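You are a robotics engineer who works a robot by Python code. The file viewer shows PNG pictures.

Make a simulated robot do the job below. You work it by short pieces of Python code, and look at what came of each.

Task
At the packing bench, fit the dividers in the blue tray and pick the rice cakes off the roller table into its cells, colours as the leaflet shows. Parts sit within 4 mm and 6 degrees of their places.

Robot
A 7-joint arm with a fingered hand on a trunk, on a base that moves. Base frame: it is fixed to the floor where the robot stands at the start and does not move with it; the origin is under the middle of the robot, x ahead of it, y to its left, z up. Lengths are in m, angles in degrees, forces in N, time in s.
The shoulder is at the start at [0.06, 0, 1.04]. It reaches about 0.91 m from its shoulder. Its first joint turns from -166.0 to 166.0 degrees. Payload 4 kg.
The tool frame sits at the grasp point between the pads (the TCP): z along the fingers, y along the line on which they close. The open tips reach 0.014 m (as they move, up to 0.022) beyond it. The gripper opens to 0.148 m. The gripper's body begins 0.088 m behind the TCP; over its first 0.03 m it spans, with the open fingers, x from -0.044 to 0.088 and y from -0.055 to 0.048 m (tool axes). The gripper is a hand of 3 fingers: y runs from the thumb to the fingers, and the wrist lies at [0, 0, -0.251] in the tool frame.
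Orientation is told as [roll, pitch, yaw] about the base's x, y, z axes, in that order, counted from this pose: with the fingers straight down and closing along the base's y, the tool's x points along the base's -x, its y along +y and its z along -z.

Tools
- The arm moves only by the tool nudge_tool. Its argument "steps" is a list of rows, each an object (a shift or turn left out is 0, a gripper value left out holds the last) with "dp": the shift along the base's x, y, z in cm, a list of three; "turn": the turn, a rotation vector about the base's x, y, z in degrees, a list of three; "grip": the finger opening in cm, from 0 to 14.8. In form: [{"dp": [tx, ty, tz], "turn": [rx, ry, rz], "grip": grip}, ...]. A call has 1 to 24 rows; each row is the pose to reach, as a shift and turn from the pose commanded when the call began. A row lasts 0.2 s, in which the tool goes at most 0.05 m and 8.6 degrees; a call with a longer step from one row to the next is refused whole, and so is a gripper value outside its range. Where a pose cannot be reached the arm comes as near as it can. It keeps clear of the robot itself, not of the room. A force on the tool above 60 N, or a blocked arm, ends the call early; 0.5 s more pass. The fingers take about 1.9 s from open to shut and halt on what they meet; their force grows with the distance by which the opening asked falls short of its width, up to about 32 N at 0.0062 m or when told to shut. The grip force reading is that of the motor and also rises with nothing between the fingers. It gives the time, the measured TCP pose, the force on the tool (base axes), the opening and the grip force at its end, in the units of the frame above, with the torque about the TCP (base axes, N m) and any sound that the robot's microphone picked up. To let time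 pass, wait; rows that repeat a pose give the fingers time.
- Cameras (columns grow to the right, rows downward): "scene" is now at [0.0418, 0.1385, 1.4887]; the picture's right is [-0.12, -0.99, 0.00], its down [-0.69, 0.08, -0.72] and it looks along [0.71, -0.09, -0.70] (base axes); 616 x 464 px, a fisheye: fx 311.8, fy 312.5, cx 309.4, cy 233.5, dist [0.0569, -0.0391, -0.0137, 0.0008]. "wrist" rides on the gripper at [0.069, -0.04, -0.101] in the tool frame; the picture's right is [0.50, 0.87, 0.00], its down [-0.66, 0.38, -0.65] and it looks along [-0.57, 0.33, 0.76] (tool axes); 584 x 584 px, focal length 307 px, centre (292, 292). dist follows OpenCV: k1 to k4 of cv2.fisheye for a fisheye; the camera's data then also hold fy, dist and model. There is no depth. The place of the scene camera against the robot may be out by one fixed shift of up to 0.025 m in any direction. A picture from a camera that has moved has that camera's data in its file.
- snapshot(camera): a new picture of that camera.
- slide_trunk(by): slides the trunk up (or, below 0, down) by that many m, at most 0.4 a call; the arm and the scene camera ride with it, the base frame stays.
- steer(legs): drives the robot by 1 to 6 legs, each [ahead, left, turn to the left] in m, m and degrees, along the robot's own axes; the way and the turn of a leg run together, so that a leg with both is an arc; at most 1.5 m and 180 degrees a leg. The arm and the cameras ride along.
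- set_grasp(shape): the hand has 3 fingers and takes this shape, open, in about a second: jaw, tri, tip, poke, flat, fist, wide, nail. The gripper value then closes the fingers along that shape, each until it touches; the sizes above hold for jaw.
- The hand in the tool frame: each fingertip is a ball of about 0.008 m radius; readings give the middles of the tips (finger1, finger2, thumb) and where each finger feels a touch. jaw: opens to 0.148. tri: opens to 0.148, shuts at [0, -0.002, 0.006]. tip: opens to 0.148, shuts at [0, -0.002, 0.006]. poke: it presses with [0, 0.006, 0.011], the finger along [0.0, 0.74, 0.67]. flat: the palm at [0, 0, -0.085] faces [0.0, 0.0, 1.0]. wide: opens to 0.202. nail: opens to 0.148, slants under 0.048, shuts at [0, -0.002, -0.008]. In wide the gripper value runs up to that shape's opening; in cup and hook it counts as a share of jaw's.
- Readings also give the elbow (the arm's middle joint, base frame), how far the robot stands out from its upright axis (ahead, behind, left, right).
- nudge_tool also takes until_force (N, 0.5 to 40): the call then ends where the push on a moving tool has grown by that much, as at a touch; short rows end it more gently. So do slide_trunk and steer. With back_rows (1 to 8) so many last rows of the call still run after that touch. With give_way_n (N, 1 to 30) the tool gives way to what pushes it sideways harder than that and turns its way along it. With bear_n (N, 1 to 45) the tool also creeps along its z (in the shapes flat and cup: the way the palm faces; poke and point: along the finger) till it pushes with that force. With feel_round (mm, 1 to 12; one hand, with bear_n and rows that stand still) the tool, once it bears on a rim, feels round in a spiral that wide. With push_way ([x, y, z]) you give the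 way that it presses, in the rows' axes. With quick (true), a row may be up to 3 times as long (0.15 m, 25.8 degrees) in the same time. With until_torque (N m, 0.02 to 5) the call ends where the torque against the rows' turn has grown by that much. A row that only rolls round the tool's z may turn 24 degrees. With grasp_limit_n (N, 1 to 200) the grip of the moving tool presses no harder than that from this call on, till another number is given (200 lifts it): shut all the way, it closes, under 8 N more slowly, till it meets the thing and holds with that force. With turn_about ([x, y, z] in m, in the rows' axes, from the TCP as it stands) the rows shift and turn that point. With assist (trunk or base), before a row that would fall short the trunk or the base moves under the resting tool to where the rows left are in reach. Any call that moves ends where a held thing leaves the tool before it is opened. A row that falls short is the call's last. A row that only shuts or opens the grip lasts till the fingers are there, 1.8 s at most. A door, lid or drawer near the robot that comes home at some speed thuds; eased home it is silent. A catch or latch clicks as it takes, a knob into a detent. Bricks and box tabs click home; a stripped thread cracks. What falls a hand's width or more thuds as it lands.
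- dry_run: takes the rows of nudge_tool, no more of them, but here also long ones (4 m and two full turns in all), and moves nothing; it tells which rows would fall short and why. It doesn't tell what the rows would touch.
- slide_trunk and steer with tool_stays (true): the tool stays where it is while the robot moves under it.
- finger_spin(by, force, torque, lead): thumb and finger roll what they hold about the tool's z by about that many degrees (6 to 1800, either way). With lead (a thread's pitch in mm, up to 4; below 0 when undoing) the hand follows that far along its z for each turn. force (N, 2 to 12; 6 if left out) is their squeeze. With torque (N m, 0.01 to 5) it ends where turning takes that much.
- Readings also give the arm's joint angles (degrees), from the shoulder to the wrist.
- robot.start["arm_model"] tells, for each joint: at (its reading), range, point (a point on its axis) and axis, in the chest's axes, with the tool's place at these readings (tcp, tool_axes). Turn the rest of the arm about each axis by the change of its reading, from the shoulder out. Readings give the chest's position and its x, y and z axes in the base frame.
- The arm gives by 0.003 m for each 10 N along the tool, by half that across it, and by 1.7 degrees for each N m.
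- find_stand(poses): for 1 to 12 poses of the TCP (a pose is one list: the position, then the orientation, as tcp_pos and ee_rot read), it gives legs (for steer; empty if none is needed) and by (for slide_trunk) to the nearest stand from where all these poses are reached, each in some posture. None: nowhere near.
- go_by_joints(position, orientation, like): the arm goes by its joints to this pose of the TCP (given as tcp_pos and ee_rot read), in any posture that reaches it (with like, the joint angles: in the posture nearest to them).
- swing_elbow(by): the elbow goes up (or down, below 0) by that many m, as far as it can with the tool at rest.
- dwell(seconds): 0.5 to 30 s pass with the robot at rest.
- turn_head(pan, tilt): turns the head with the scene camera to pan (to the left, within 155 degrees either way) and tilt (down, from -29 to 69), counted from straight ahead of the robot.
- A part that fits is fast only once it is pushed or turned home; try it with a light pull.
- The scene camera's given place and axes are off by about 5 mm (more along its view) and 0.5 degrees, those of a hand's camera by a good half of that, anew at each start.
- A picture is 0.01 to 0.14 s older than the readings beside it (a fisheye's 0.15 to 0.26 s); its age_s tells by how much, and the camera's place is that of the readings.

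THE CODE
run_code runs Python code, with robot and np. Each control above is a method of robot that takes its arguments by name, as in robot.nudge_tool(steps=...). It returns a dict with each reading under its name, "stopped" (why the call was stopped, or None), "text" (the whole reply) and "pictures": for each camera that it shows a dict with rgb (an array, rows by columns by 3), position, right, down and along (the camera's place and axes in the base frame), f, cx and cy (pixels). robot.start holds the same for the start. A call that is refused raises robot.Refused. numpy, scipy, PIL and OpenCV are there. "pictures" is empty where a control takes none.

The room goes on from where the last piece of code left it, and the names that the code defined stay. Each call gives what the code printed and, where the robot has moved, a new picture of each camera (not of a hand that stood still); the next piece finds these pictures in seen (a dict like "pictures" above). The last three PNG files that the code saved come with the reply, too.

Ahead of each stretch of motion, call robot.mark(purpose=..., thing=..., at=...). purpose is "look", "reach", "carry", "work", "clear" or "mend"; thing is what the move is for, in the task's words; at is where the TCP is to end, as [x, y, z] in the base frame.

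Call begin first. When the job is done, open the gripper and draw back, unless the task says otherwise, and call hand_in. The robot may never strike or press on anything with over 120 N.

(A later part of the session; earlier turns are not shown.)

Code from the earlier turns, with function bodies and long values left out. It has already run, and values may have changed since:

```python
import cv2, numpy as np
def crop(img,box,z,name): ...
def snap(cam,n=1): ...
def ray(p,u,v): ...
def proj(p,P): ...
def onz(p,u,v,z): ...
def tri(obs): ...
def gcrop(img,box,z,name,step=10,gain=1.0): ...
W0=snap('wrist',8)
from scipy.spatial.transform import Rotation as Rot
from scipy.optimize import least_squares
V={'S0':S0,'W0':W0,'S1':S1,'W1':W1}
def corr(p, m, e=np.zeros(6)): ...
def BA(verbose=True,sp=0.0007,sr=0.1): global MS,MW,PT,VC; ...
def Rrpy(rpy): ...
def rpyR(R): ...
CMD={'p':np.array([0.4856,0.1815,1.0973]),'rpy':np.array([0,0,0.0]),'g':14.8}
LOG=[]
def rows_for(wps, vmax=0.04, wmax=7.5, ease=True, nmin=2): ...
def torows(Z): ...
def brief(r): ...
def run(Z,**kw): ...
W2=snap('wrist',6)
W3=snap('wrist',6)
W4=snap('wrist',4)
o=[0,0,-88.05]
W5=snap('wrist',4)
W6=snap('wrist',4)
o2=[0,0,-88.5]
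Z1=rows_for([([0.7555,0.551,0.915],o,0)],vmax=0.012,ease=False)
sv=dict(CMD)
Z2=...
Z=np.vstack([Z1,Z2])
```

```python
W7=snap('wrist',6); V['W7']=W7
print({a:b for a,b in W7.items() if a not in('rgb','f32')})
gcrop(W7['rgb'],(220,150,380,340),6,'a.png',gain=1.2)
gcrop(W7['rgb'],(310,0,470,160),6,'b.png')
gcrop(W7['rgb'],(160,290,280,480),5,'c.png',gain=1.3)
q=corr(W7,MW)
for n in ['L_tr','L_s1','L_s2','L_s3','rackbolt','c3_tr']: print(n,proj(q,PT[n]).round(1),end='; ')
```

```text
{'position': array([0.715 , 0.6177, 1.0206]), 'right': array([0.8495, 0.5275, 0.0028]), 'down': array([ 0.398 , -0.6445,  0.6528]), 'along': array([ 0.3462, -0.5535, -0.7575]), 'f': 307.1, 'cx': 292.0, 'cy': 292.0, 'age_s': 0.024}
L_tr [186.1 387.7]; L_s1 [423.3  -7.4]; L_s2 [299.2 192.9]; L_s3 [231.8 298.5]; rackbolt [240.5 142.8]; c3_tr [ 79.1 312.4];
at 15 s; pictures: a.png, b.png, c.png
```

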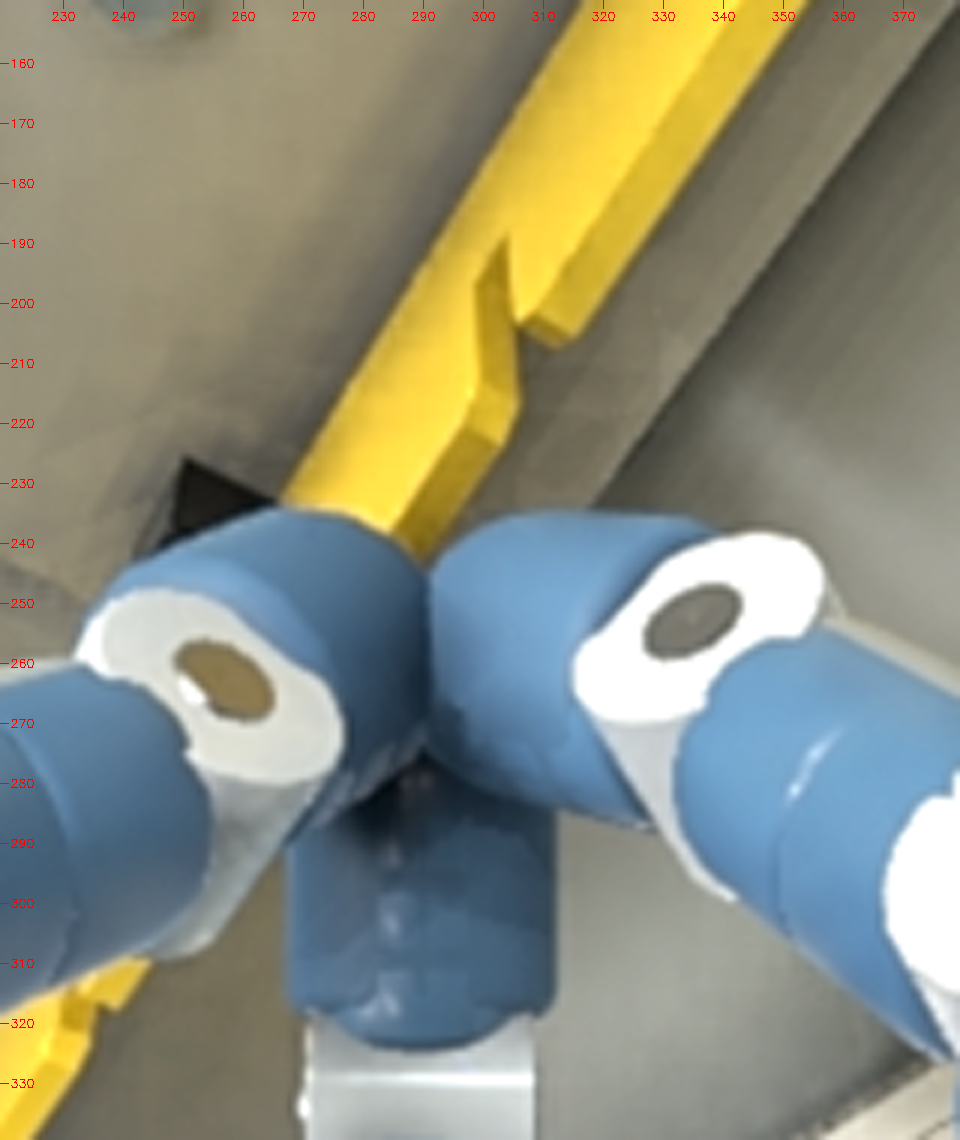

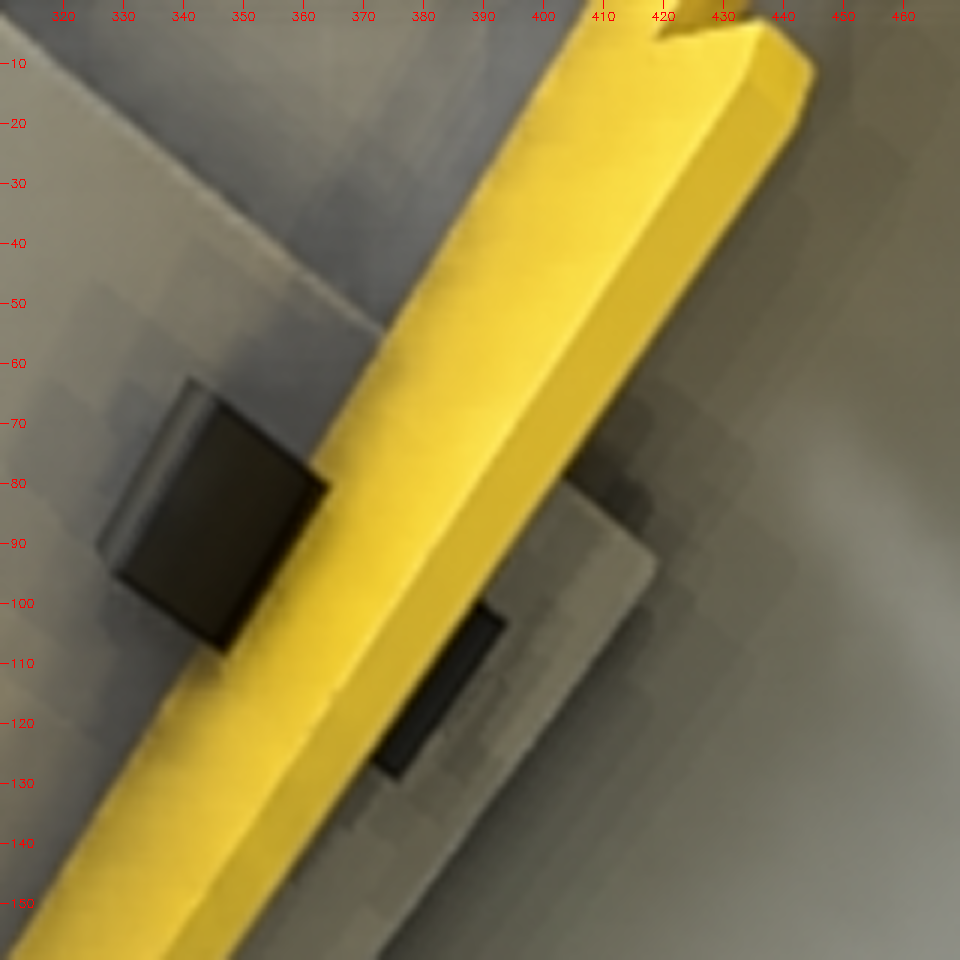

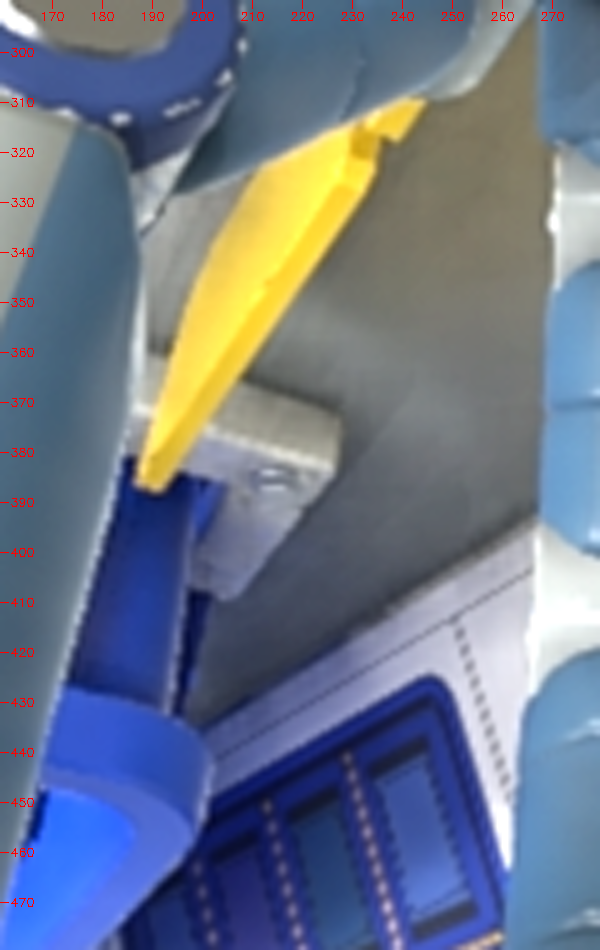

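```python
CAMP=np.array([0.069,-0.04,-0.101])
def camR(p):
    C=np.stack([p['right'],p['down'],p['along']],1); U,_,Vt=np.linalg.svd(C); return U@Vt
CT=Rrpy([0,0,0]).T@camR(W0)
print(CT)
a=np.radians(40.8); c30=np.cos(np.radians(30))
CT=np.array([[0.5,c30,0],[-c30*np.cos(a),0.5*np.cos(a),-np.sin(a)],[-c30*np.sin(a),0.5*np.sin(a),np.cos(a)]]).T
print(CT)
for (c,r),w in zip([LOG[i] for i in (0,1,2,3,5,6)],(W2,W3,W4,W5,W6,W7)):
    Rt=camR(w)@CT.T; pc=w['position']-Rt@CAMP
    print('cmd',c['p'],c['rpy'],'tcp-cmd',(np.array(r['tcp_pos'])-c['p'])*1e3,'cam-cmd',np.round((pc-c['p'])*1e3,1),r['ee_rot'],rpyR(Rt).round(2))
gcrop(W5['rgb'],(220,140,380,350),5,'a.png',gain=1.2)
gcrop(W6['rgb'],(200,0,500,200),4,'b.png')
gcrop(W5['rgb'],(200,0,500,200),4,'c.png')
```

```text
[[ 0.5015 -0.6551 -0.5651]
 [ 0.8652  0.3802  0.327 ]
 [ 0.0007 -0.6529  0.7574]]
[[ 0.5    -0.6556 -0.5659]
 [ 0.866   0.3785  0.3267]
 [ 0.     -0.6534  0.757 ]]
cmd [0.755 0.567 0.97 ] [  0.    0.  -88.3] tcp-cmd [-0.3 -1.6  0.1] cam-cmd [ 0.2 -0.6  0.5] [0.0, 0.1, -88.3] [  0.08  -0.01 -88.25]
cmd [0.7561 0.5703 0.892 ] [  0.     0.   -88.05] tcp-cmd [ 0.1 -1.4  0. ] cam-cmd [ 1.7 -0.8  0. ] [0.1, 0.2, -88.1] [  0.13   0.13 -88.1 ]
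cmd [0.7561 0.5703 0.902 ] [  0.     0.   -88.05] tcp-cmd [-0.4 -0.2  1.5] cam-cmd [ 0.6 -2.   0.8] [0.1, 0.2, -88.1] [  0.06   0.15 -88.01]
cmd [0.7567 0.5525 0.89  ] [  0.     0.   -88.05] tcp-cmd [-0.3 -1.2  0.6] cam-cmd [ 1.  -1.6  0.5] [0.1, 0.2, -88.1] [  0.13   0.15 -88.18]
cmd [0.7567 0.551  0.89  ] [  0.     0.   -88.05] tcp-cmd [-0.9 -0.4 -0.7] cam-cmd [-0.3 -1.8 -0. ] [0.0, 0.2, -88.1] [ -0.01   0.12 -88.13]
cmd [0.7545 0.5493 0.9205] [  0.1   0.2 -88.1] tcp-cmd [0. 0. 0.] cam-cmd [ 2.9  0.9 -1. ] [0.1, 0.2, -88.1] [  0.12   0.12 -88.16]
at 15 s; pictures: a.png, b.png, c.png
```

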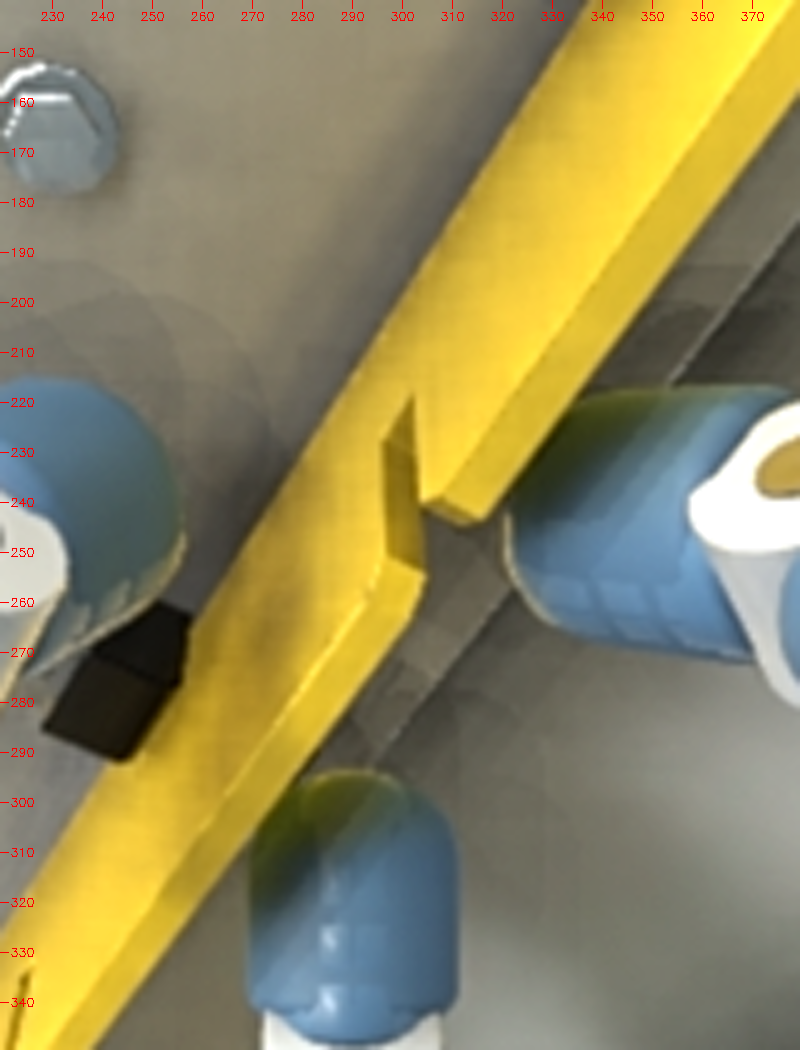

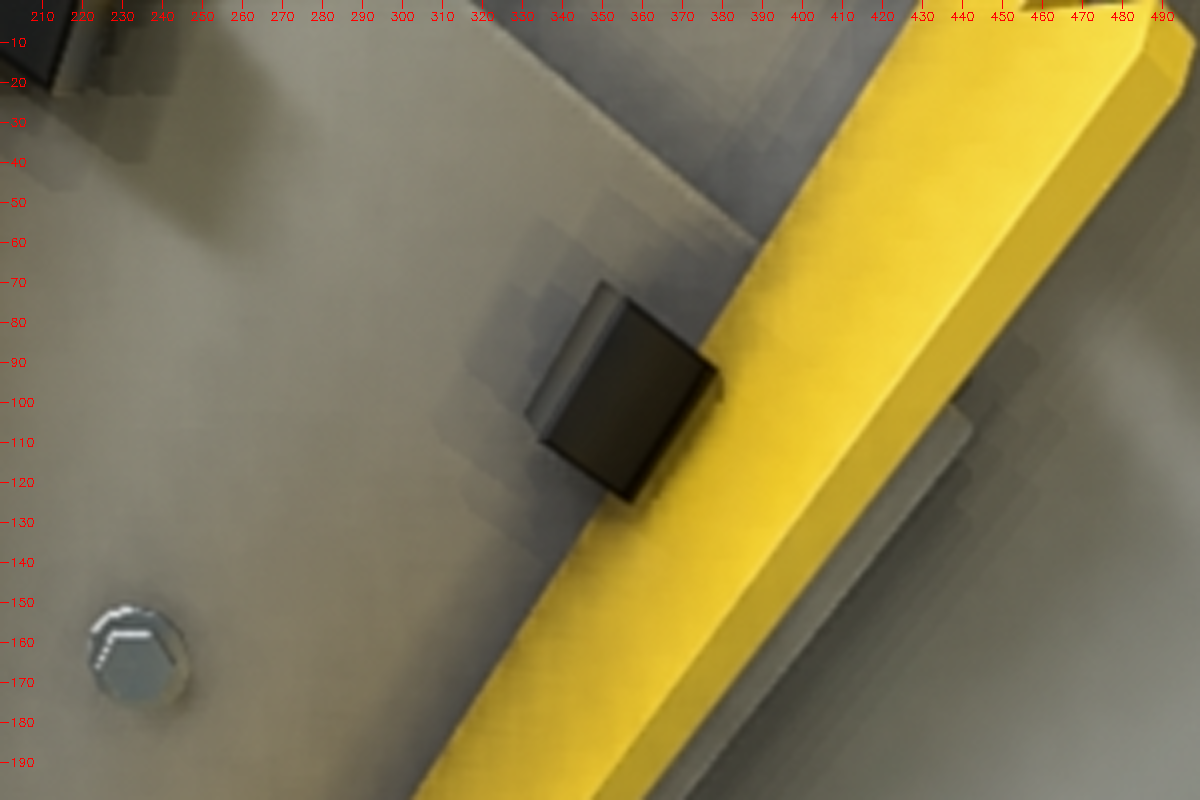

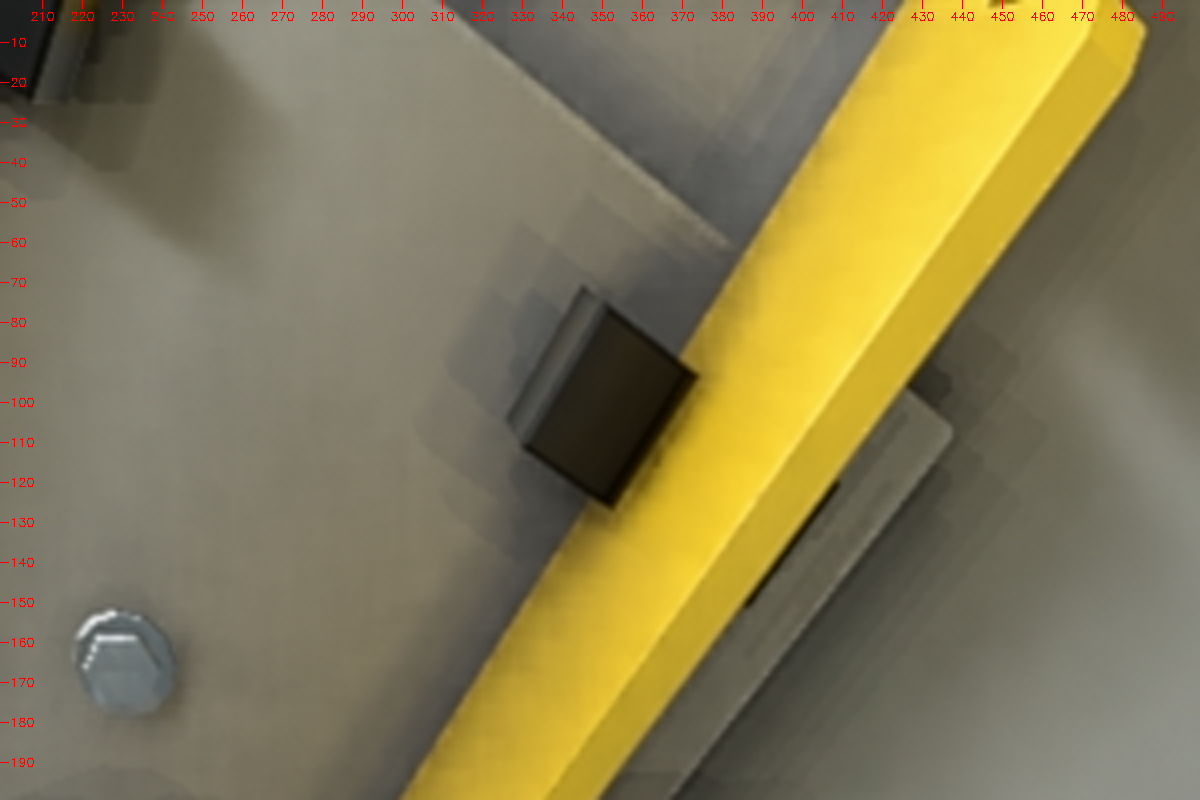

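```python
robot.mark(purpose='mend',thing='long divider',at=[0.752,0.571,0.879])
CMD['p']=np.array([0.7555,0.5497,0.9202]); CMD['rpy']=np.array([0.1,0.15,-88.1])
o=[0,0,-88.0]
Z=np.array([np.r_[0.755,0.554,0.9205,o,4.6],np.r_[0.7535,0.562,0.9205,o,4.6],np.r_[0.7525,0.569,0.919,o,4.6],np.r_[0.752,0.5712,0.914,o,4.6],np.r_[0.752,0.5712,0.902,o,4.6],np.r_[0.752,0.5712,0.888,o,4.6],np.r_[0.752,0.5712,0.8795,o,4.6]])
r=run(Z)
W8=snap('wrist',4); V['W8']=W8
gcrop(W8['rgb'],(200,170,400,380),5,'a.png',gain=1.2)
```

```text
time_s: 17.2
tcp_pos: [0.7525, 0.5705, 0.8779]
ee_rot: [0.1, 0.2, -88.1]
force: [-0.5, 0.3, 0.1]
torque: [-0.01, 0.02, 0.0]
width: 0.0459
grip_force: 0.0
shape: jaw
fingertips: [[0.028, 0.015, 0.0058], [-0.0274, 0.015, 0.006], [0.0001, -0.0312, 0.006]]
joint angles: [-48.2, 53.4, -43.8, 71.9, 36.7, 68.5, 1.3]
elbow: [0.4424, 0.5298, 1.2177]
joints allow a turn about the tool's z of: [180.0, -220.0]
trunk travel left (down, up): [-0.476, 0.114]
robot x, y, heading: [0.1756, 0.3326, -0.1]
stands out: [0.628, 0.346, 0.33, 0.321]
chest position: [0.1717, 0.3358, 1.0403]
chest axes: [[1.0, -0.0014, -0.0002], [0.0014, 1.0, -0.0002], [0.0002, 0.0002, 1.0]]
head pan, tilt: [-7.0, 44.1]
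CMD {'p': array([0.752 , 0.5712, 0.8795]), 'rpy': array([  0.,   0., -88.]), 'g': 4.6}
at 17 s; pictures: scene, wrist, a.png
```

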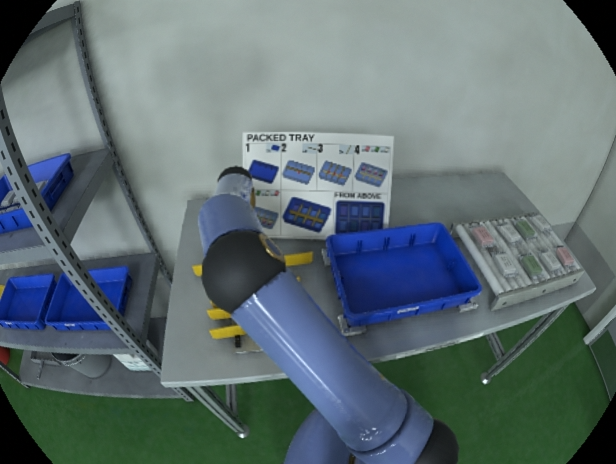

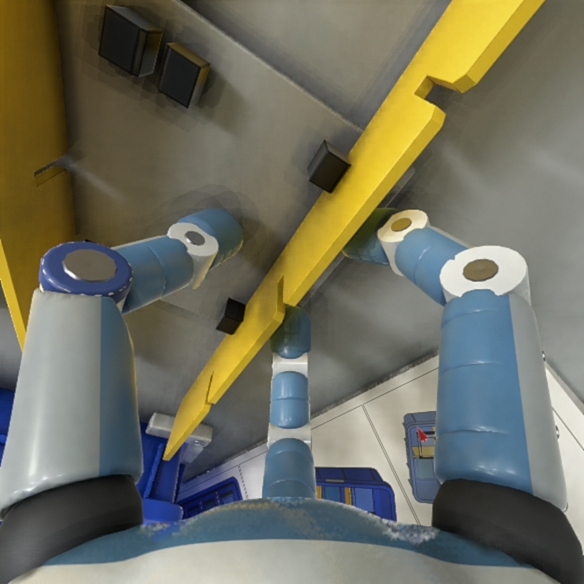

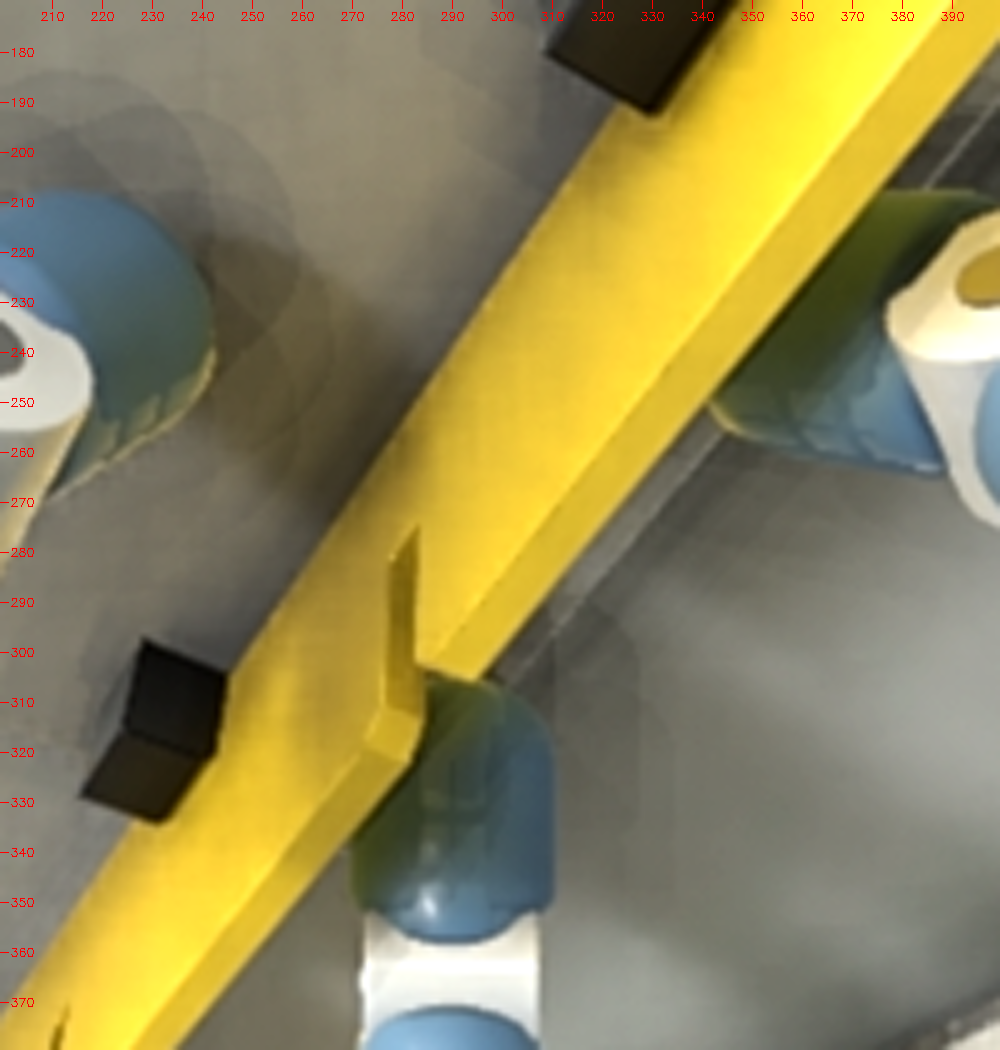

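```python
def toolcam(m=None):
    p={'position':CAMP,'right':CT[:,0],'down':CT[:,1],'along':CT[:,2],'f':307.1,'cx':292.,'cy':292.}
    return corr(p,MW if m is None else m)
def onplane(p,u,v,n,d):
    r_=ray(p,u,v); o_=np.array(p['position']); n=np.array(n,float); return o_+r_*(d-o_@n)/(r_@n)
tc=toolcam()
for yy in (-0.002,-0.001,0):
    print(yy,[onplane(tc,*uv,[0,1,0],yy) for uv in [(283,274.5),(277.5,281),(287.5,300),(273,317),(260,287)]])
print(proj(tc,[0,-0.001,0.006]))
r=run(np.array([np.r_[CMD['p'],CMD['rpy'],0]]*2))
W9=snap('wrist',4)
gcrop(W9['rgb'],(200,170,400,380),5,'a.png',gain=1.2)
```

```text
-0.002 [array([-0.0002, -0.002 ,  0.0004]), array([-0.0051, -0.002 ,  0.0013]), array([ 0.0042, -0.002 , -0.0195]), array([-0.007 , -0.002 , -0.0186]), array([-0.0248, -0.002 ,  0.0177])]
-0.001 [array([-0.0022, -0.001 ,  0.0033]), array([-0.0071, -0.001 ,  0.0042]), array([ 0.0023, -0.001 , -0.0172]), array([-0.0091, -0.001 , -0.0163]), array([-0.0274, -0.001 ,  0.021 ])]
0 [array([-0.0041,  0.    ,  0.0061]), array([-0.0092,  0.    ,  0.0071]), array([ 0.0005,  0.    , -0.0149]), array([-0.0112,  0.    , -0.0139]), array([-0.0301,  0.    ,  0.0244])]
[285.6535 267.183 ]
time_s: 19.3
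tcp_pos: [0.7528, 0.5704, 0.878]
ee_rot: [0.1, 0.1, -88.3]
force: [1.2, 0.6, -1.0]
mean force: [0.25, 0.25, 0.08]
torque: [0.01, 0.01, 0.02]
width: 0.0053
grip_force: 31.6
shape: jaw
fingertips: [[0.0039, 0.0059, 0.0045], [-0.0087, 0.0063, 0.0027], [0.0, -0.009, 0.0058]]
touch: [[0.0017, 0.0024, 0.0049], [-0.0063, 0.0033, 0.0038], [0.0002, -0.0043, 0.0053]]
joint angles: [-48.3, 53.4, -43.8, 71.9, 36.7, 68.5, 1.3]
elbow: [0.4424, 0.5298, 1.2177]
joints allow a turn about the tool's z of: [180.0, -220.0]
trunk travel left (down, up): [-0.476, 0.114]
robot x, y, heading: [0.1756, 0.3326, -0.1]
stands out: [0.629, 0.346, 0.33, 0.321]
chest position: [0.1719, 0.3359, 1.0403]
chest axes: [[1.0, -0.0014, -0.0003], [0.0014, 1.0, -0.0002], [0.0003, 0.0002, 1.0]]
head pan, tilt: [-7.0, 44.1]
CMD {'p': array([0.752 , 0.5712, 0.8795]), 'rpy': array([  0.,   0., -88.]), 'g': 0.0}
at 19 s; pictures: scene, wrist, a.png
```

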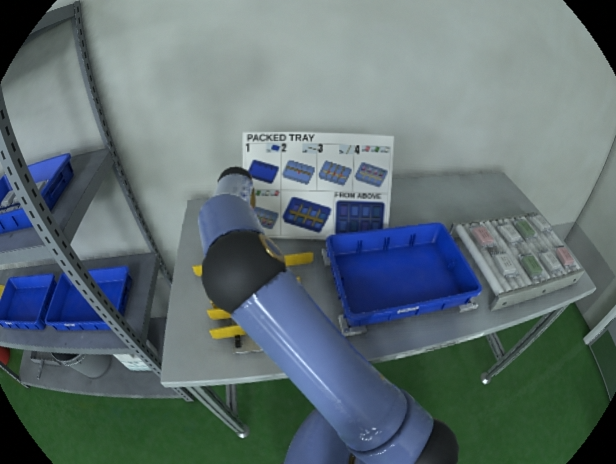

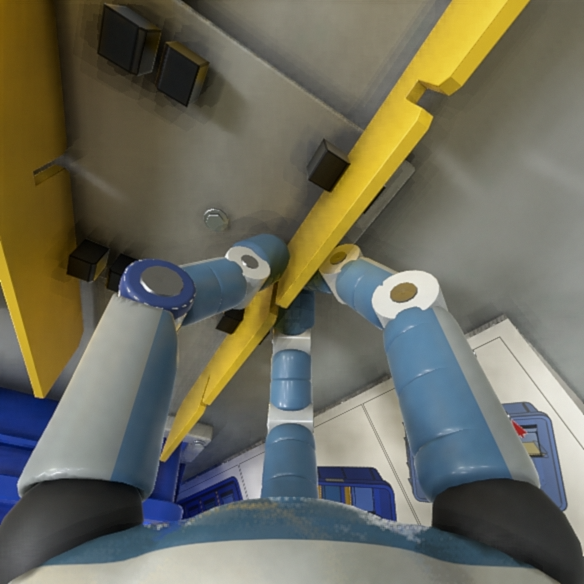

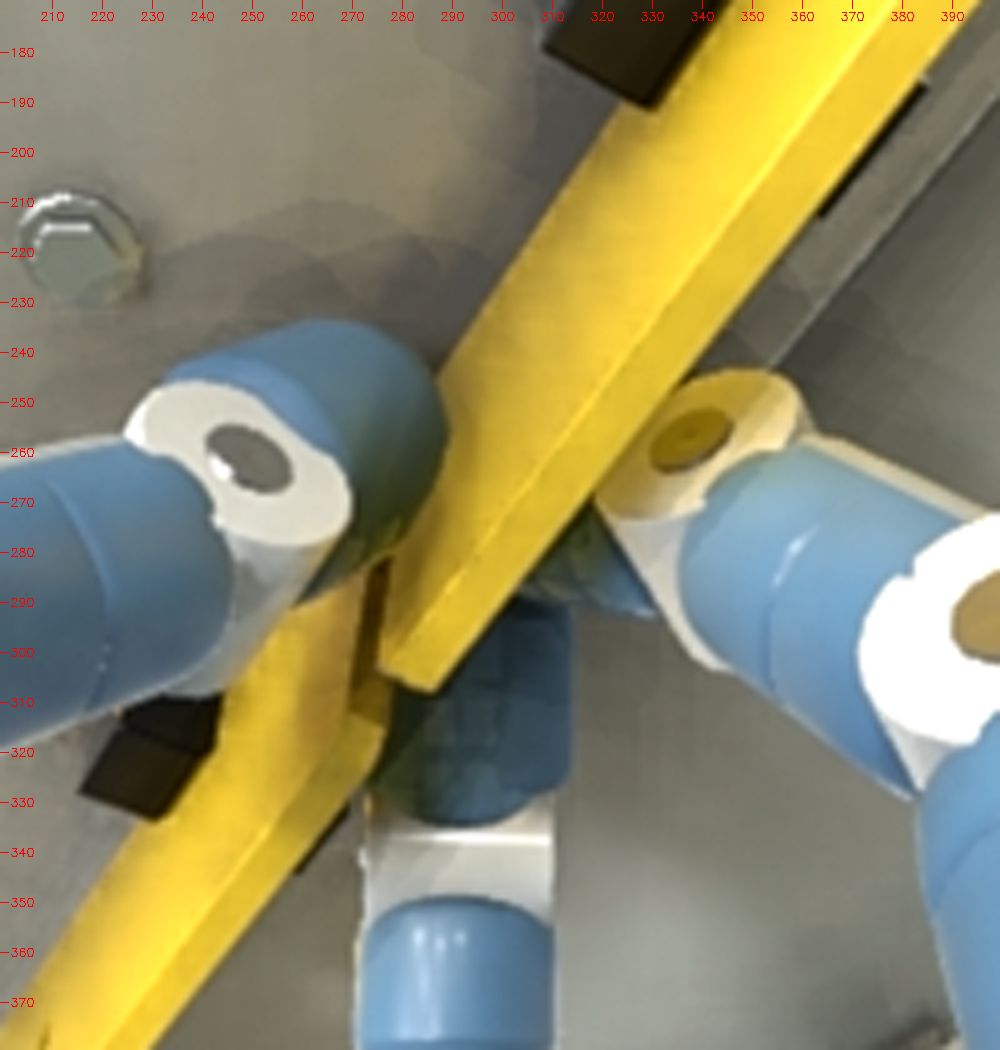

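```python
robot.mark(purpose='carry',thing='long divider',at=[0.673,0.198,0.88])
Z=np.array([np.r_[0.7526,0.5712,z,o,0] for z in (0.881,0.884,0.888,0.893,0.899,0.903)])
r=run(Z)
W10=snap('wrist',4)
gcrop(W10['rgb'],(200,170,400,380),5,'a.png',gain=1.2)
```

```text
time_s: 20.9
tcp_pos: [0.7535, 0.5699, 0.9011]
ee_rot: [0.0, 0.2, -88.0]
force: [-0.8, 0.3, -0.9]
torque: [0.0, 0.01, -0.03]
width: 0.006
grip_force: 32.2
shape: jaw
fingertips: [[0.0002, 0.0063, 0.0025], [-0.0056, 0.0063, 0.0023], [0.0003, -0.0077, 0.0052]]
touch: [[-0.0014, 0.0038, 0.0049], -, [0.0013, -0.0036, 0.0063]]
joint angles: [-48.1, 51.7, -44.3, 70.4, 35.5, 71.1, 2.2]
elbow: [0.4355, 0.5277, 1.2296]
joints allow a turn about the tool's z of: [180.0, -220.0]
trunk travel left (down, up): [-0.476, 0.114]
robot x, y, heading: [0.1756, 0.3326, -0.1]
stands out: [0.629, 0.346, 0.329, 0.321]
chest position: [0.1717, 0.3358, 1.0403]
chest axes: [[1.0, -0.0014, -0.0001], [0.0014, 1.0, -0.0002], [0.0001, 0.0002, 1.0]]
head pan, tilt: [-7.0, 44.1]
CMD {'p': array([0.7526, 0.5712, 0.903 ]), 'rpy': array([  0.,   0., -88.]), 'g': 0.0}
at 21 s; pictures: scene, wrist, a.png
```

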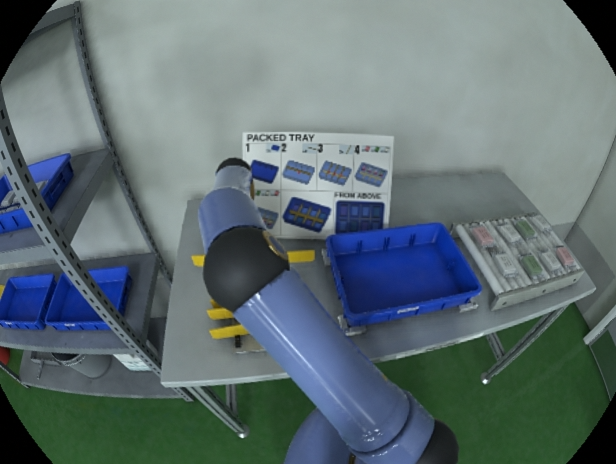

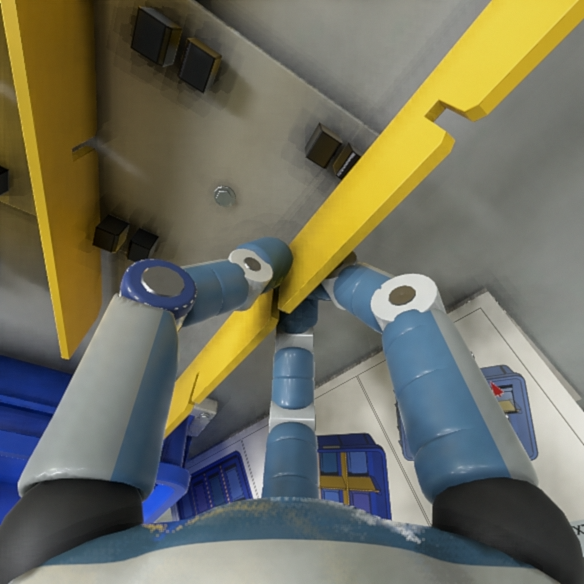

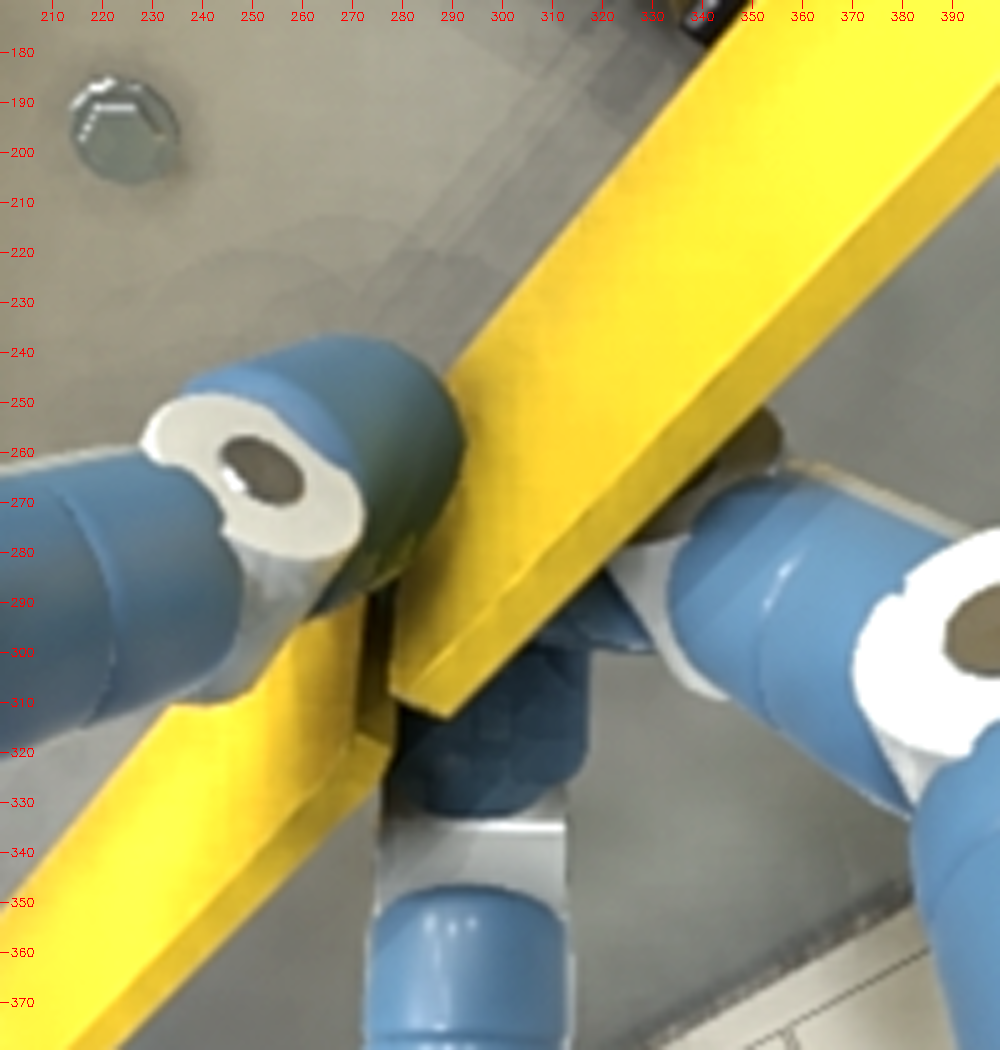

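```python
rr=robot.snapshot(camera='wrist'); print(rr['text'])
W11=snap('wrist',6); S11=snap('scene',8)
print(np.abs(W11['f32']-W10['f32']).mean())
gcrop(W11['rgb'],(390,0,584,190),6,'a.png')
gcrop(W11['rgb'],(140,330,270,460),7,'b.png',gain=1.2)
gcrop(S11['rgb'],(180,225,330,300),8,'c.png',gain=1.2)
```

```text
taken
6.5635014
at 21 s; pictures: a.png, b.png, c.png
```

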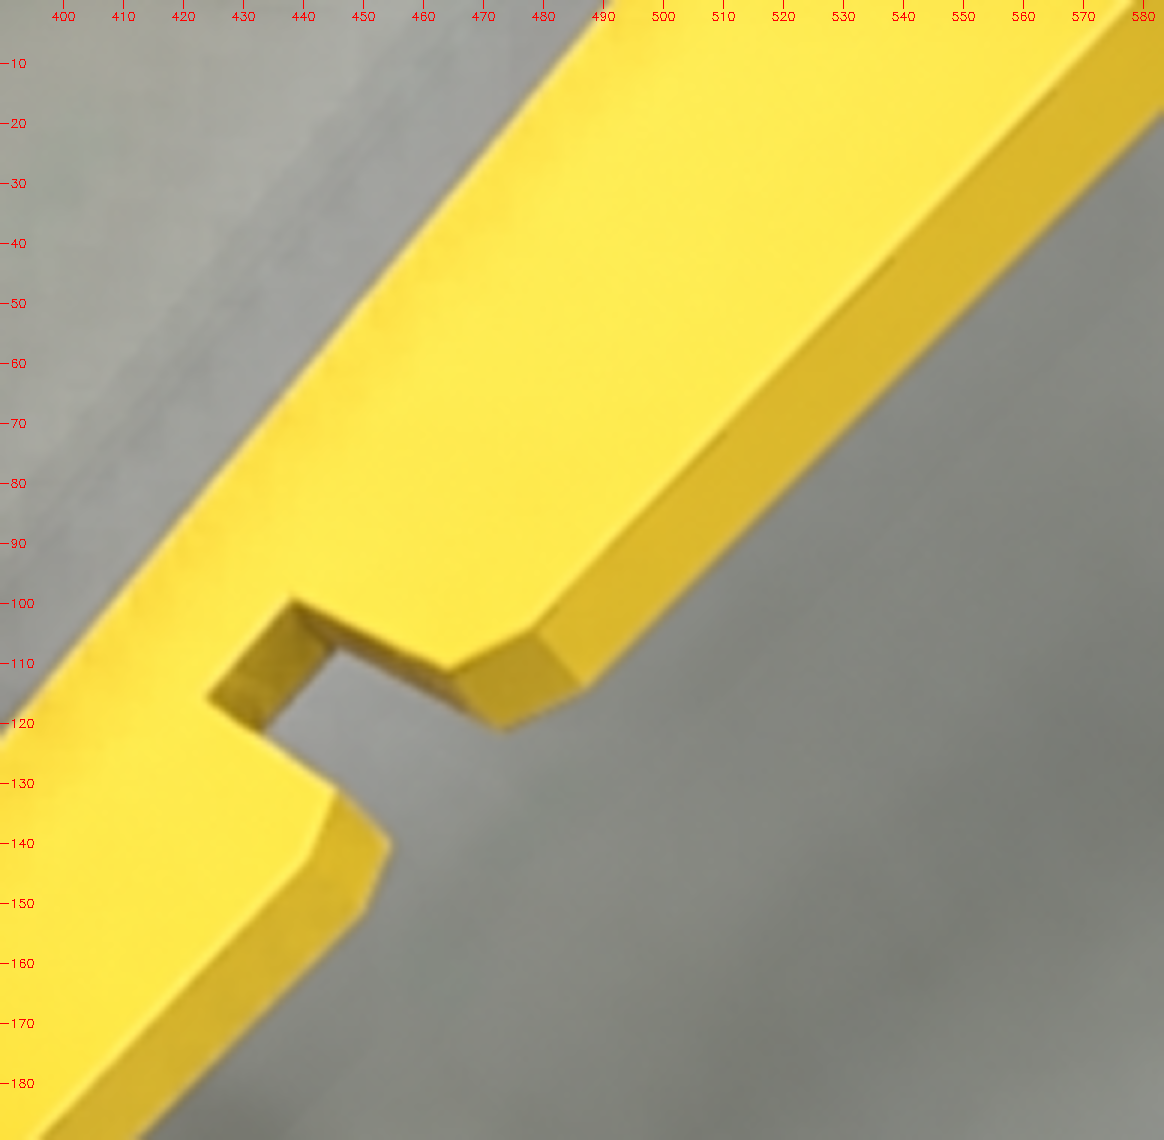

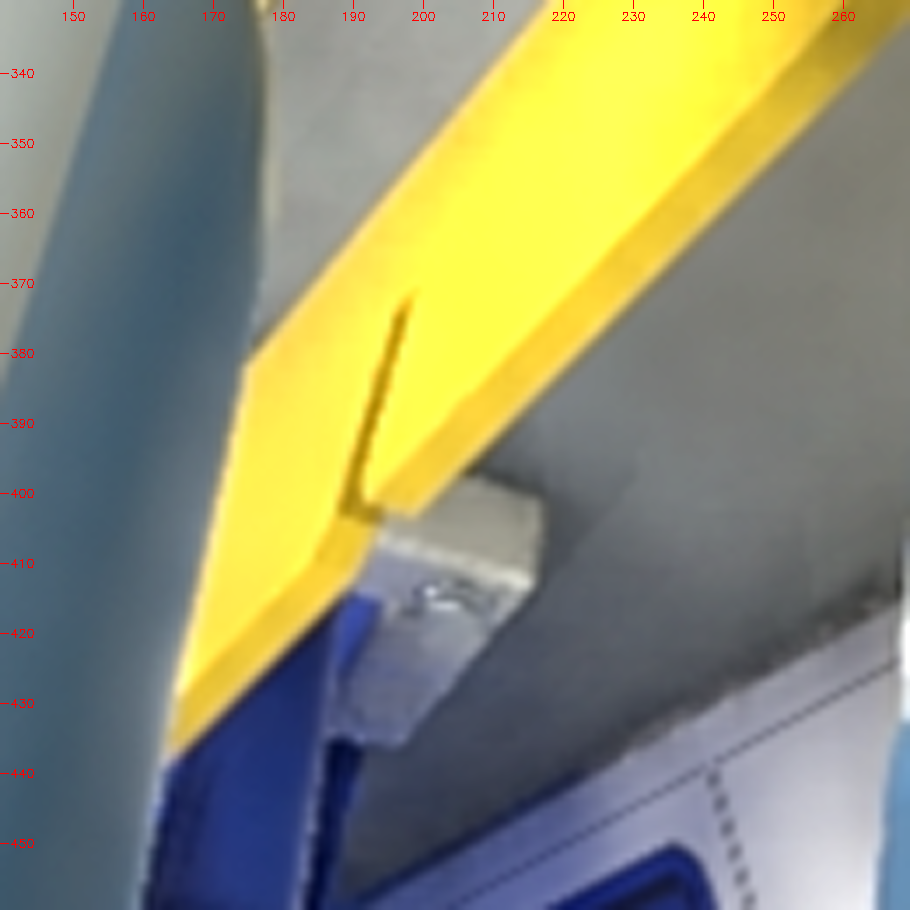

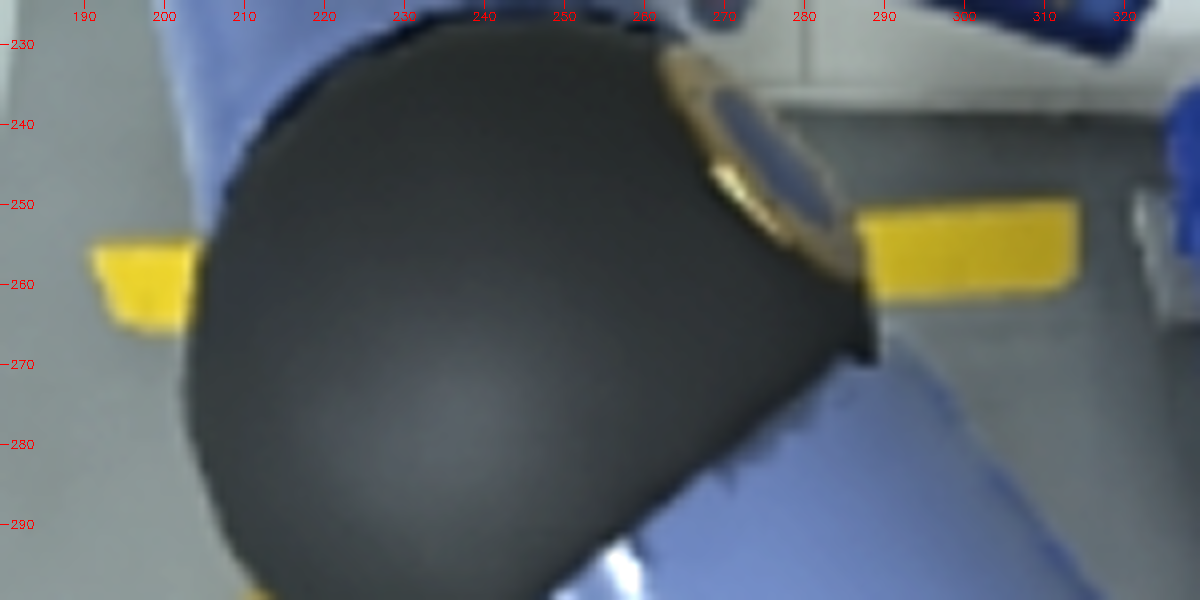

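```python
# plate frame: X along, Y toward fingers, Z up ; origin top centre.  tool = R @ plate + t
RP0=np.array([[1,0,0],[0,1,0],[0,0,-1.]])  # (left-handed plate frame, only a labelling)
def PX(D,k,s,f,lev):
    x=k*D['p']+s*(D['m'] if lev=='top' else D['w']); z={'top':0,'ch':-D['c'],'bot':-D['d']}[lev]
    return np.array([x,f*D['t']/2,z])
F11=[((1,1,-1,'bot'),(438.3,99.3)),((1,-1,-1,'bot'),(423.8,115.7)),((1,1,1,'bot'),(446,107.5)),((1,1,-1,'ch'),(464,111.3)),((1,1,1,'ch'),(473.3,121.7)),((1,1,-1,'top'),(478.7,104)),((1,1,1,'top'),(487.7,114)),
((1,-1,-1,'ch'),(445.7,131)),((1,-1,1,'ch'),(454.8,140.3)),((1,-1,-1,'top'),(440.7,142.7)),((1,-1,1,'top'),(450,151.3)),((0,1,1,'top'),(289,313.3)),((-1,1,-1,'top'),(192,400.7)),((-1,1,1,'top'),(198.7,403.3)),((-1,1,-1,'bot'),(198.3,371))]
B11=[(389.5,122),(491,0),(174.3,381.7),(217,330)]
F3=[((1,1,-1,'bot'),(403.7,56.3)),((1,-1,-1,'bot'),(393,74.3)),((1,1,1,'bot'),(412.3,64)),((1,1,-1,'ch'),(421,58.5)),((1,1,1,'ch'),(431,67.7)),((1,1,-1,'top'),(431.7,48.7)),((1,1,1,'top'),(442,58)),
((1,-1,-1,'ch'),(406,79.7)),((1,-1,1,'ch'),(417,88.3)),((1,-1,-1,'top'),(402,91)),((1,-1,1,'top'),(413,99.5)),((-1,1,1,'top'),(212.3,378.5)),((-1,1,-1,'bot'),(211,351.5))]
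B3=[(423,0),(340,133),(297.7,200),(275.5,236),(227,310)]
def ptool(x,P): return (Rot.from_rotvec(x[3:6]).as_matrix()@RP0@np.asarray(P).T).T+x[:3]
def lined(a,b,q):
    d=(b-a)/np.linalg.norm(b-a); return (np.array(q)-a)@np.array([-d[1],d[0]])
def resid(x,D,F,B,cam):
    r_=[(proj(cam,ptool(x,PX(D,*k)))-uv) for k,uv in F]
    a,b=proj(cam,ptool(x,[[0.07,-D['t']/2,-D['H']],[-0.1,-D['t']/2,-D['H']]]))
    return np.r_[np.ravel(r_),lined(a,b,B)]
keys=['w','m','c','d','t','H']
def f(y):
    D=dict(zip(keys,y[12:])); D['p']=0.0788
    return np.r_[resid(y[:6],D,F11,B11,tc),resid(y[6:12],D,F3,B3,tc)]
r_=least_squares(f,np.r_[0,0,-0.02,0,0,0,0,0,-0.007,0,0,0,.003,.0055,.003,.02,.004,.042],x_scale=0.001)
DL=dict(zip(keys,r_.x[12:])); DL['p']=0.0788
print(DL); print(np.abs(r_.fun).max(),r_.fun.std())
for x in (r_.x[:6],r_.x[6:12]): print(x[:3]*1e3,np.degrees(x[3:]))
XL=r_.x[:6]
```

```text
{'w': np.float64(0.0025292212836700266), 'm': np.float64(0.005040865661737942), 'c': np.float64(0.0024722169276626955), 'd': np.float64(0.018914627625014405), 't': np.float64(0.0036156258556791186), 'H': np.float64(0.037513757091327635), 'p': 0.0788}
1.4193132766548466 0.3670838615949824
[ -4.9087  -1.1282 -20.6188] [0.647  0.0502 5.2476]
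[-1.2875 -5.069  -6.3746] [-1.071  -0.7194  0.0611]
at 21 s; pictures: none, as the robot has not moved
```

```python
o2=[0,0,-83.4]
Z=rows_for([([0.75,0.565,0.94],[0,0,-87.5],0),([0.735,0.49,0.968],[0,0,-86.5],0),([0.69,0.28,0.97],[0,0,-84],0),([0.673,0.2035,0.955],o2,0)],vmax=0.032)
print(len(Z)); r=run(Z)
W12=snap('wrist',6); S12=snap('scene',10)
```

```text
15
time_s: 24.2
tcp_pos: [0.6718, 0.2019, 0.9533]
ee_rot: [-0.2, 0.1, -83.3]
force: [-0.5, 0.2, -0.8]
torque: [0.01, -0.02, 0.0]
width: 0.006
grip_force: 32.4
shape: jaw
fingertips: [[0.0002, 0.0063, 0.0025], [-0.0058, 0.0048, 0.0015], [0.0003, -0.0077, 0.0052]]
touch: [[-0.0015, 0.004, 0.0057], -, [-0.0009, -0.0032, 0.0045]]
joint angles: [-21.6, 31.5, -52.1, 97.9, 27.1, 64.5, -45.3]
elbow: [0.4247, 0.3772, 1.316]
joints allow a turn about the tool's z of: [250.0, -140.0]
trunk travel left (down, up): [-0.476, 0.114]
robot x, y, heading: [0.1756, 0.3326, -0.1]
stands out: [0.555, 0.346, 0.326, 0.321]
chest position: [0.1717, 0.3356, 1.0406]
chest axes: [[1.0, -0.0014, -0.0001], [0.0014, 1.0, 0.0], [0.0001, 0.0, 1.0]]
head pan, tilt: [-7.0, 44.1]
CMD {'p': array([0.673 , 0.2035, 0.955 ]), 'rpy': array([  0. ,   0. , -83.4]), 'g': 0.0}
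at 24 s; pictures: scene, wrist
```

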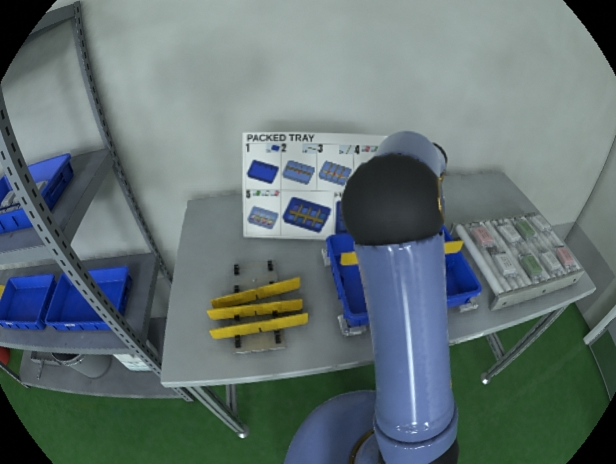

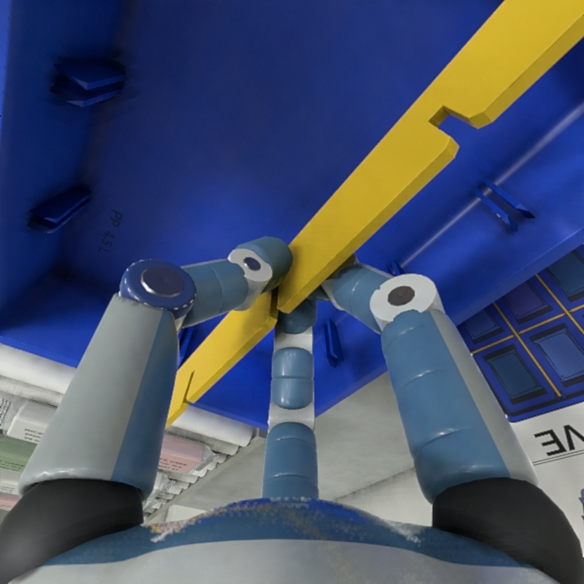

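```python
V['W12']=W12; V['S12']=S12
gcrop(W12['rgb'],(400,70,570,250),6,'a.png',gain=1.3)
gcrop(W12['rgb'],(20,45,140,245),6,'b.png',gain=1.8)
gcrop(W12['rgb'],(150,250,410,440),5,'c.png',gain=1.6)
q=corr(W12,MW)
for n in ['rib1','rib2','rib3']: print(n,proj(q,PT[n]).round(1),end='; ')
```

```text
rib1 [531.2 221.1]; rib2 [416.3 306.5]; rib3 [340.  363.7];
at 24 s; pictures: a.png, b.png, c.png
```

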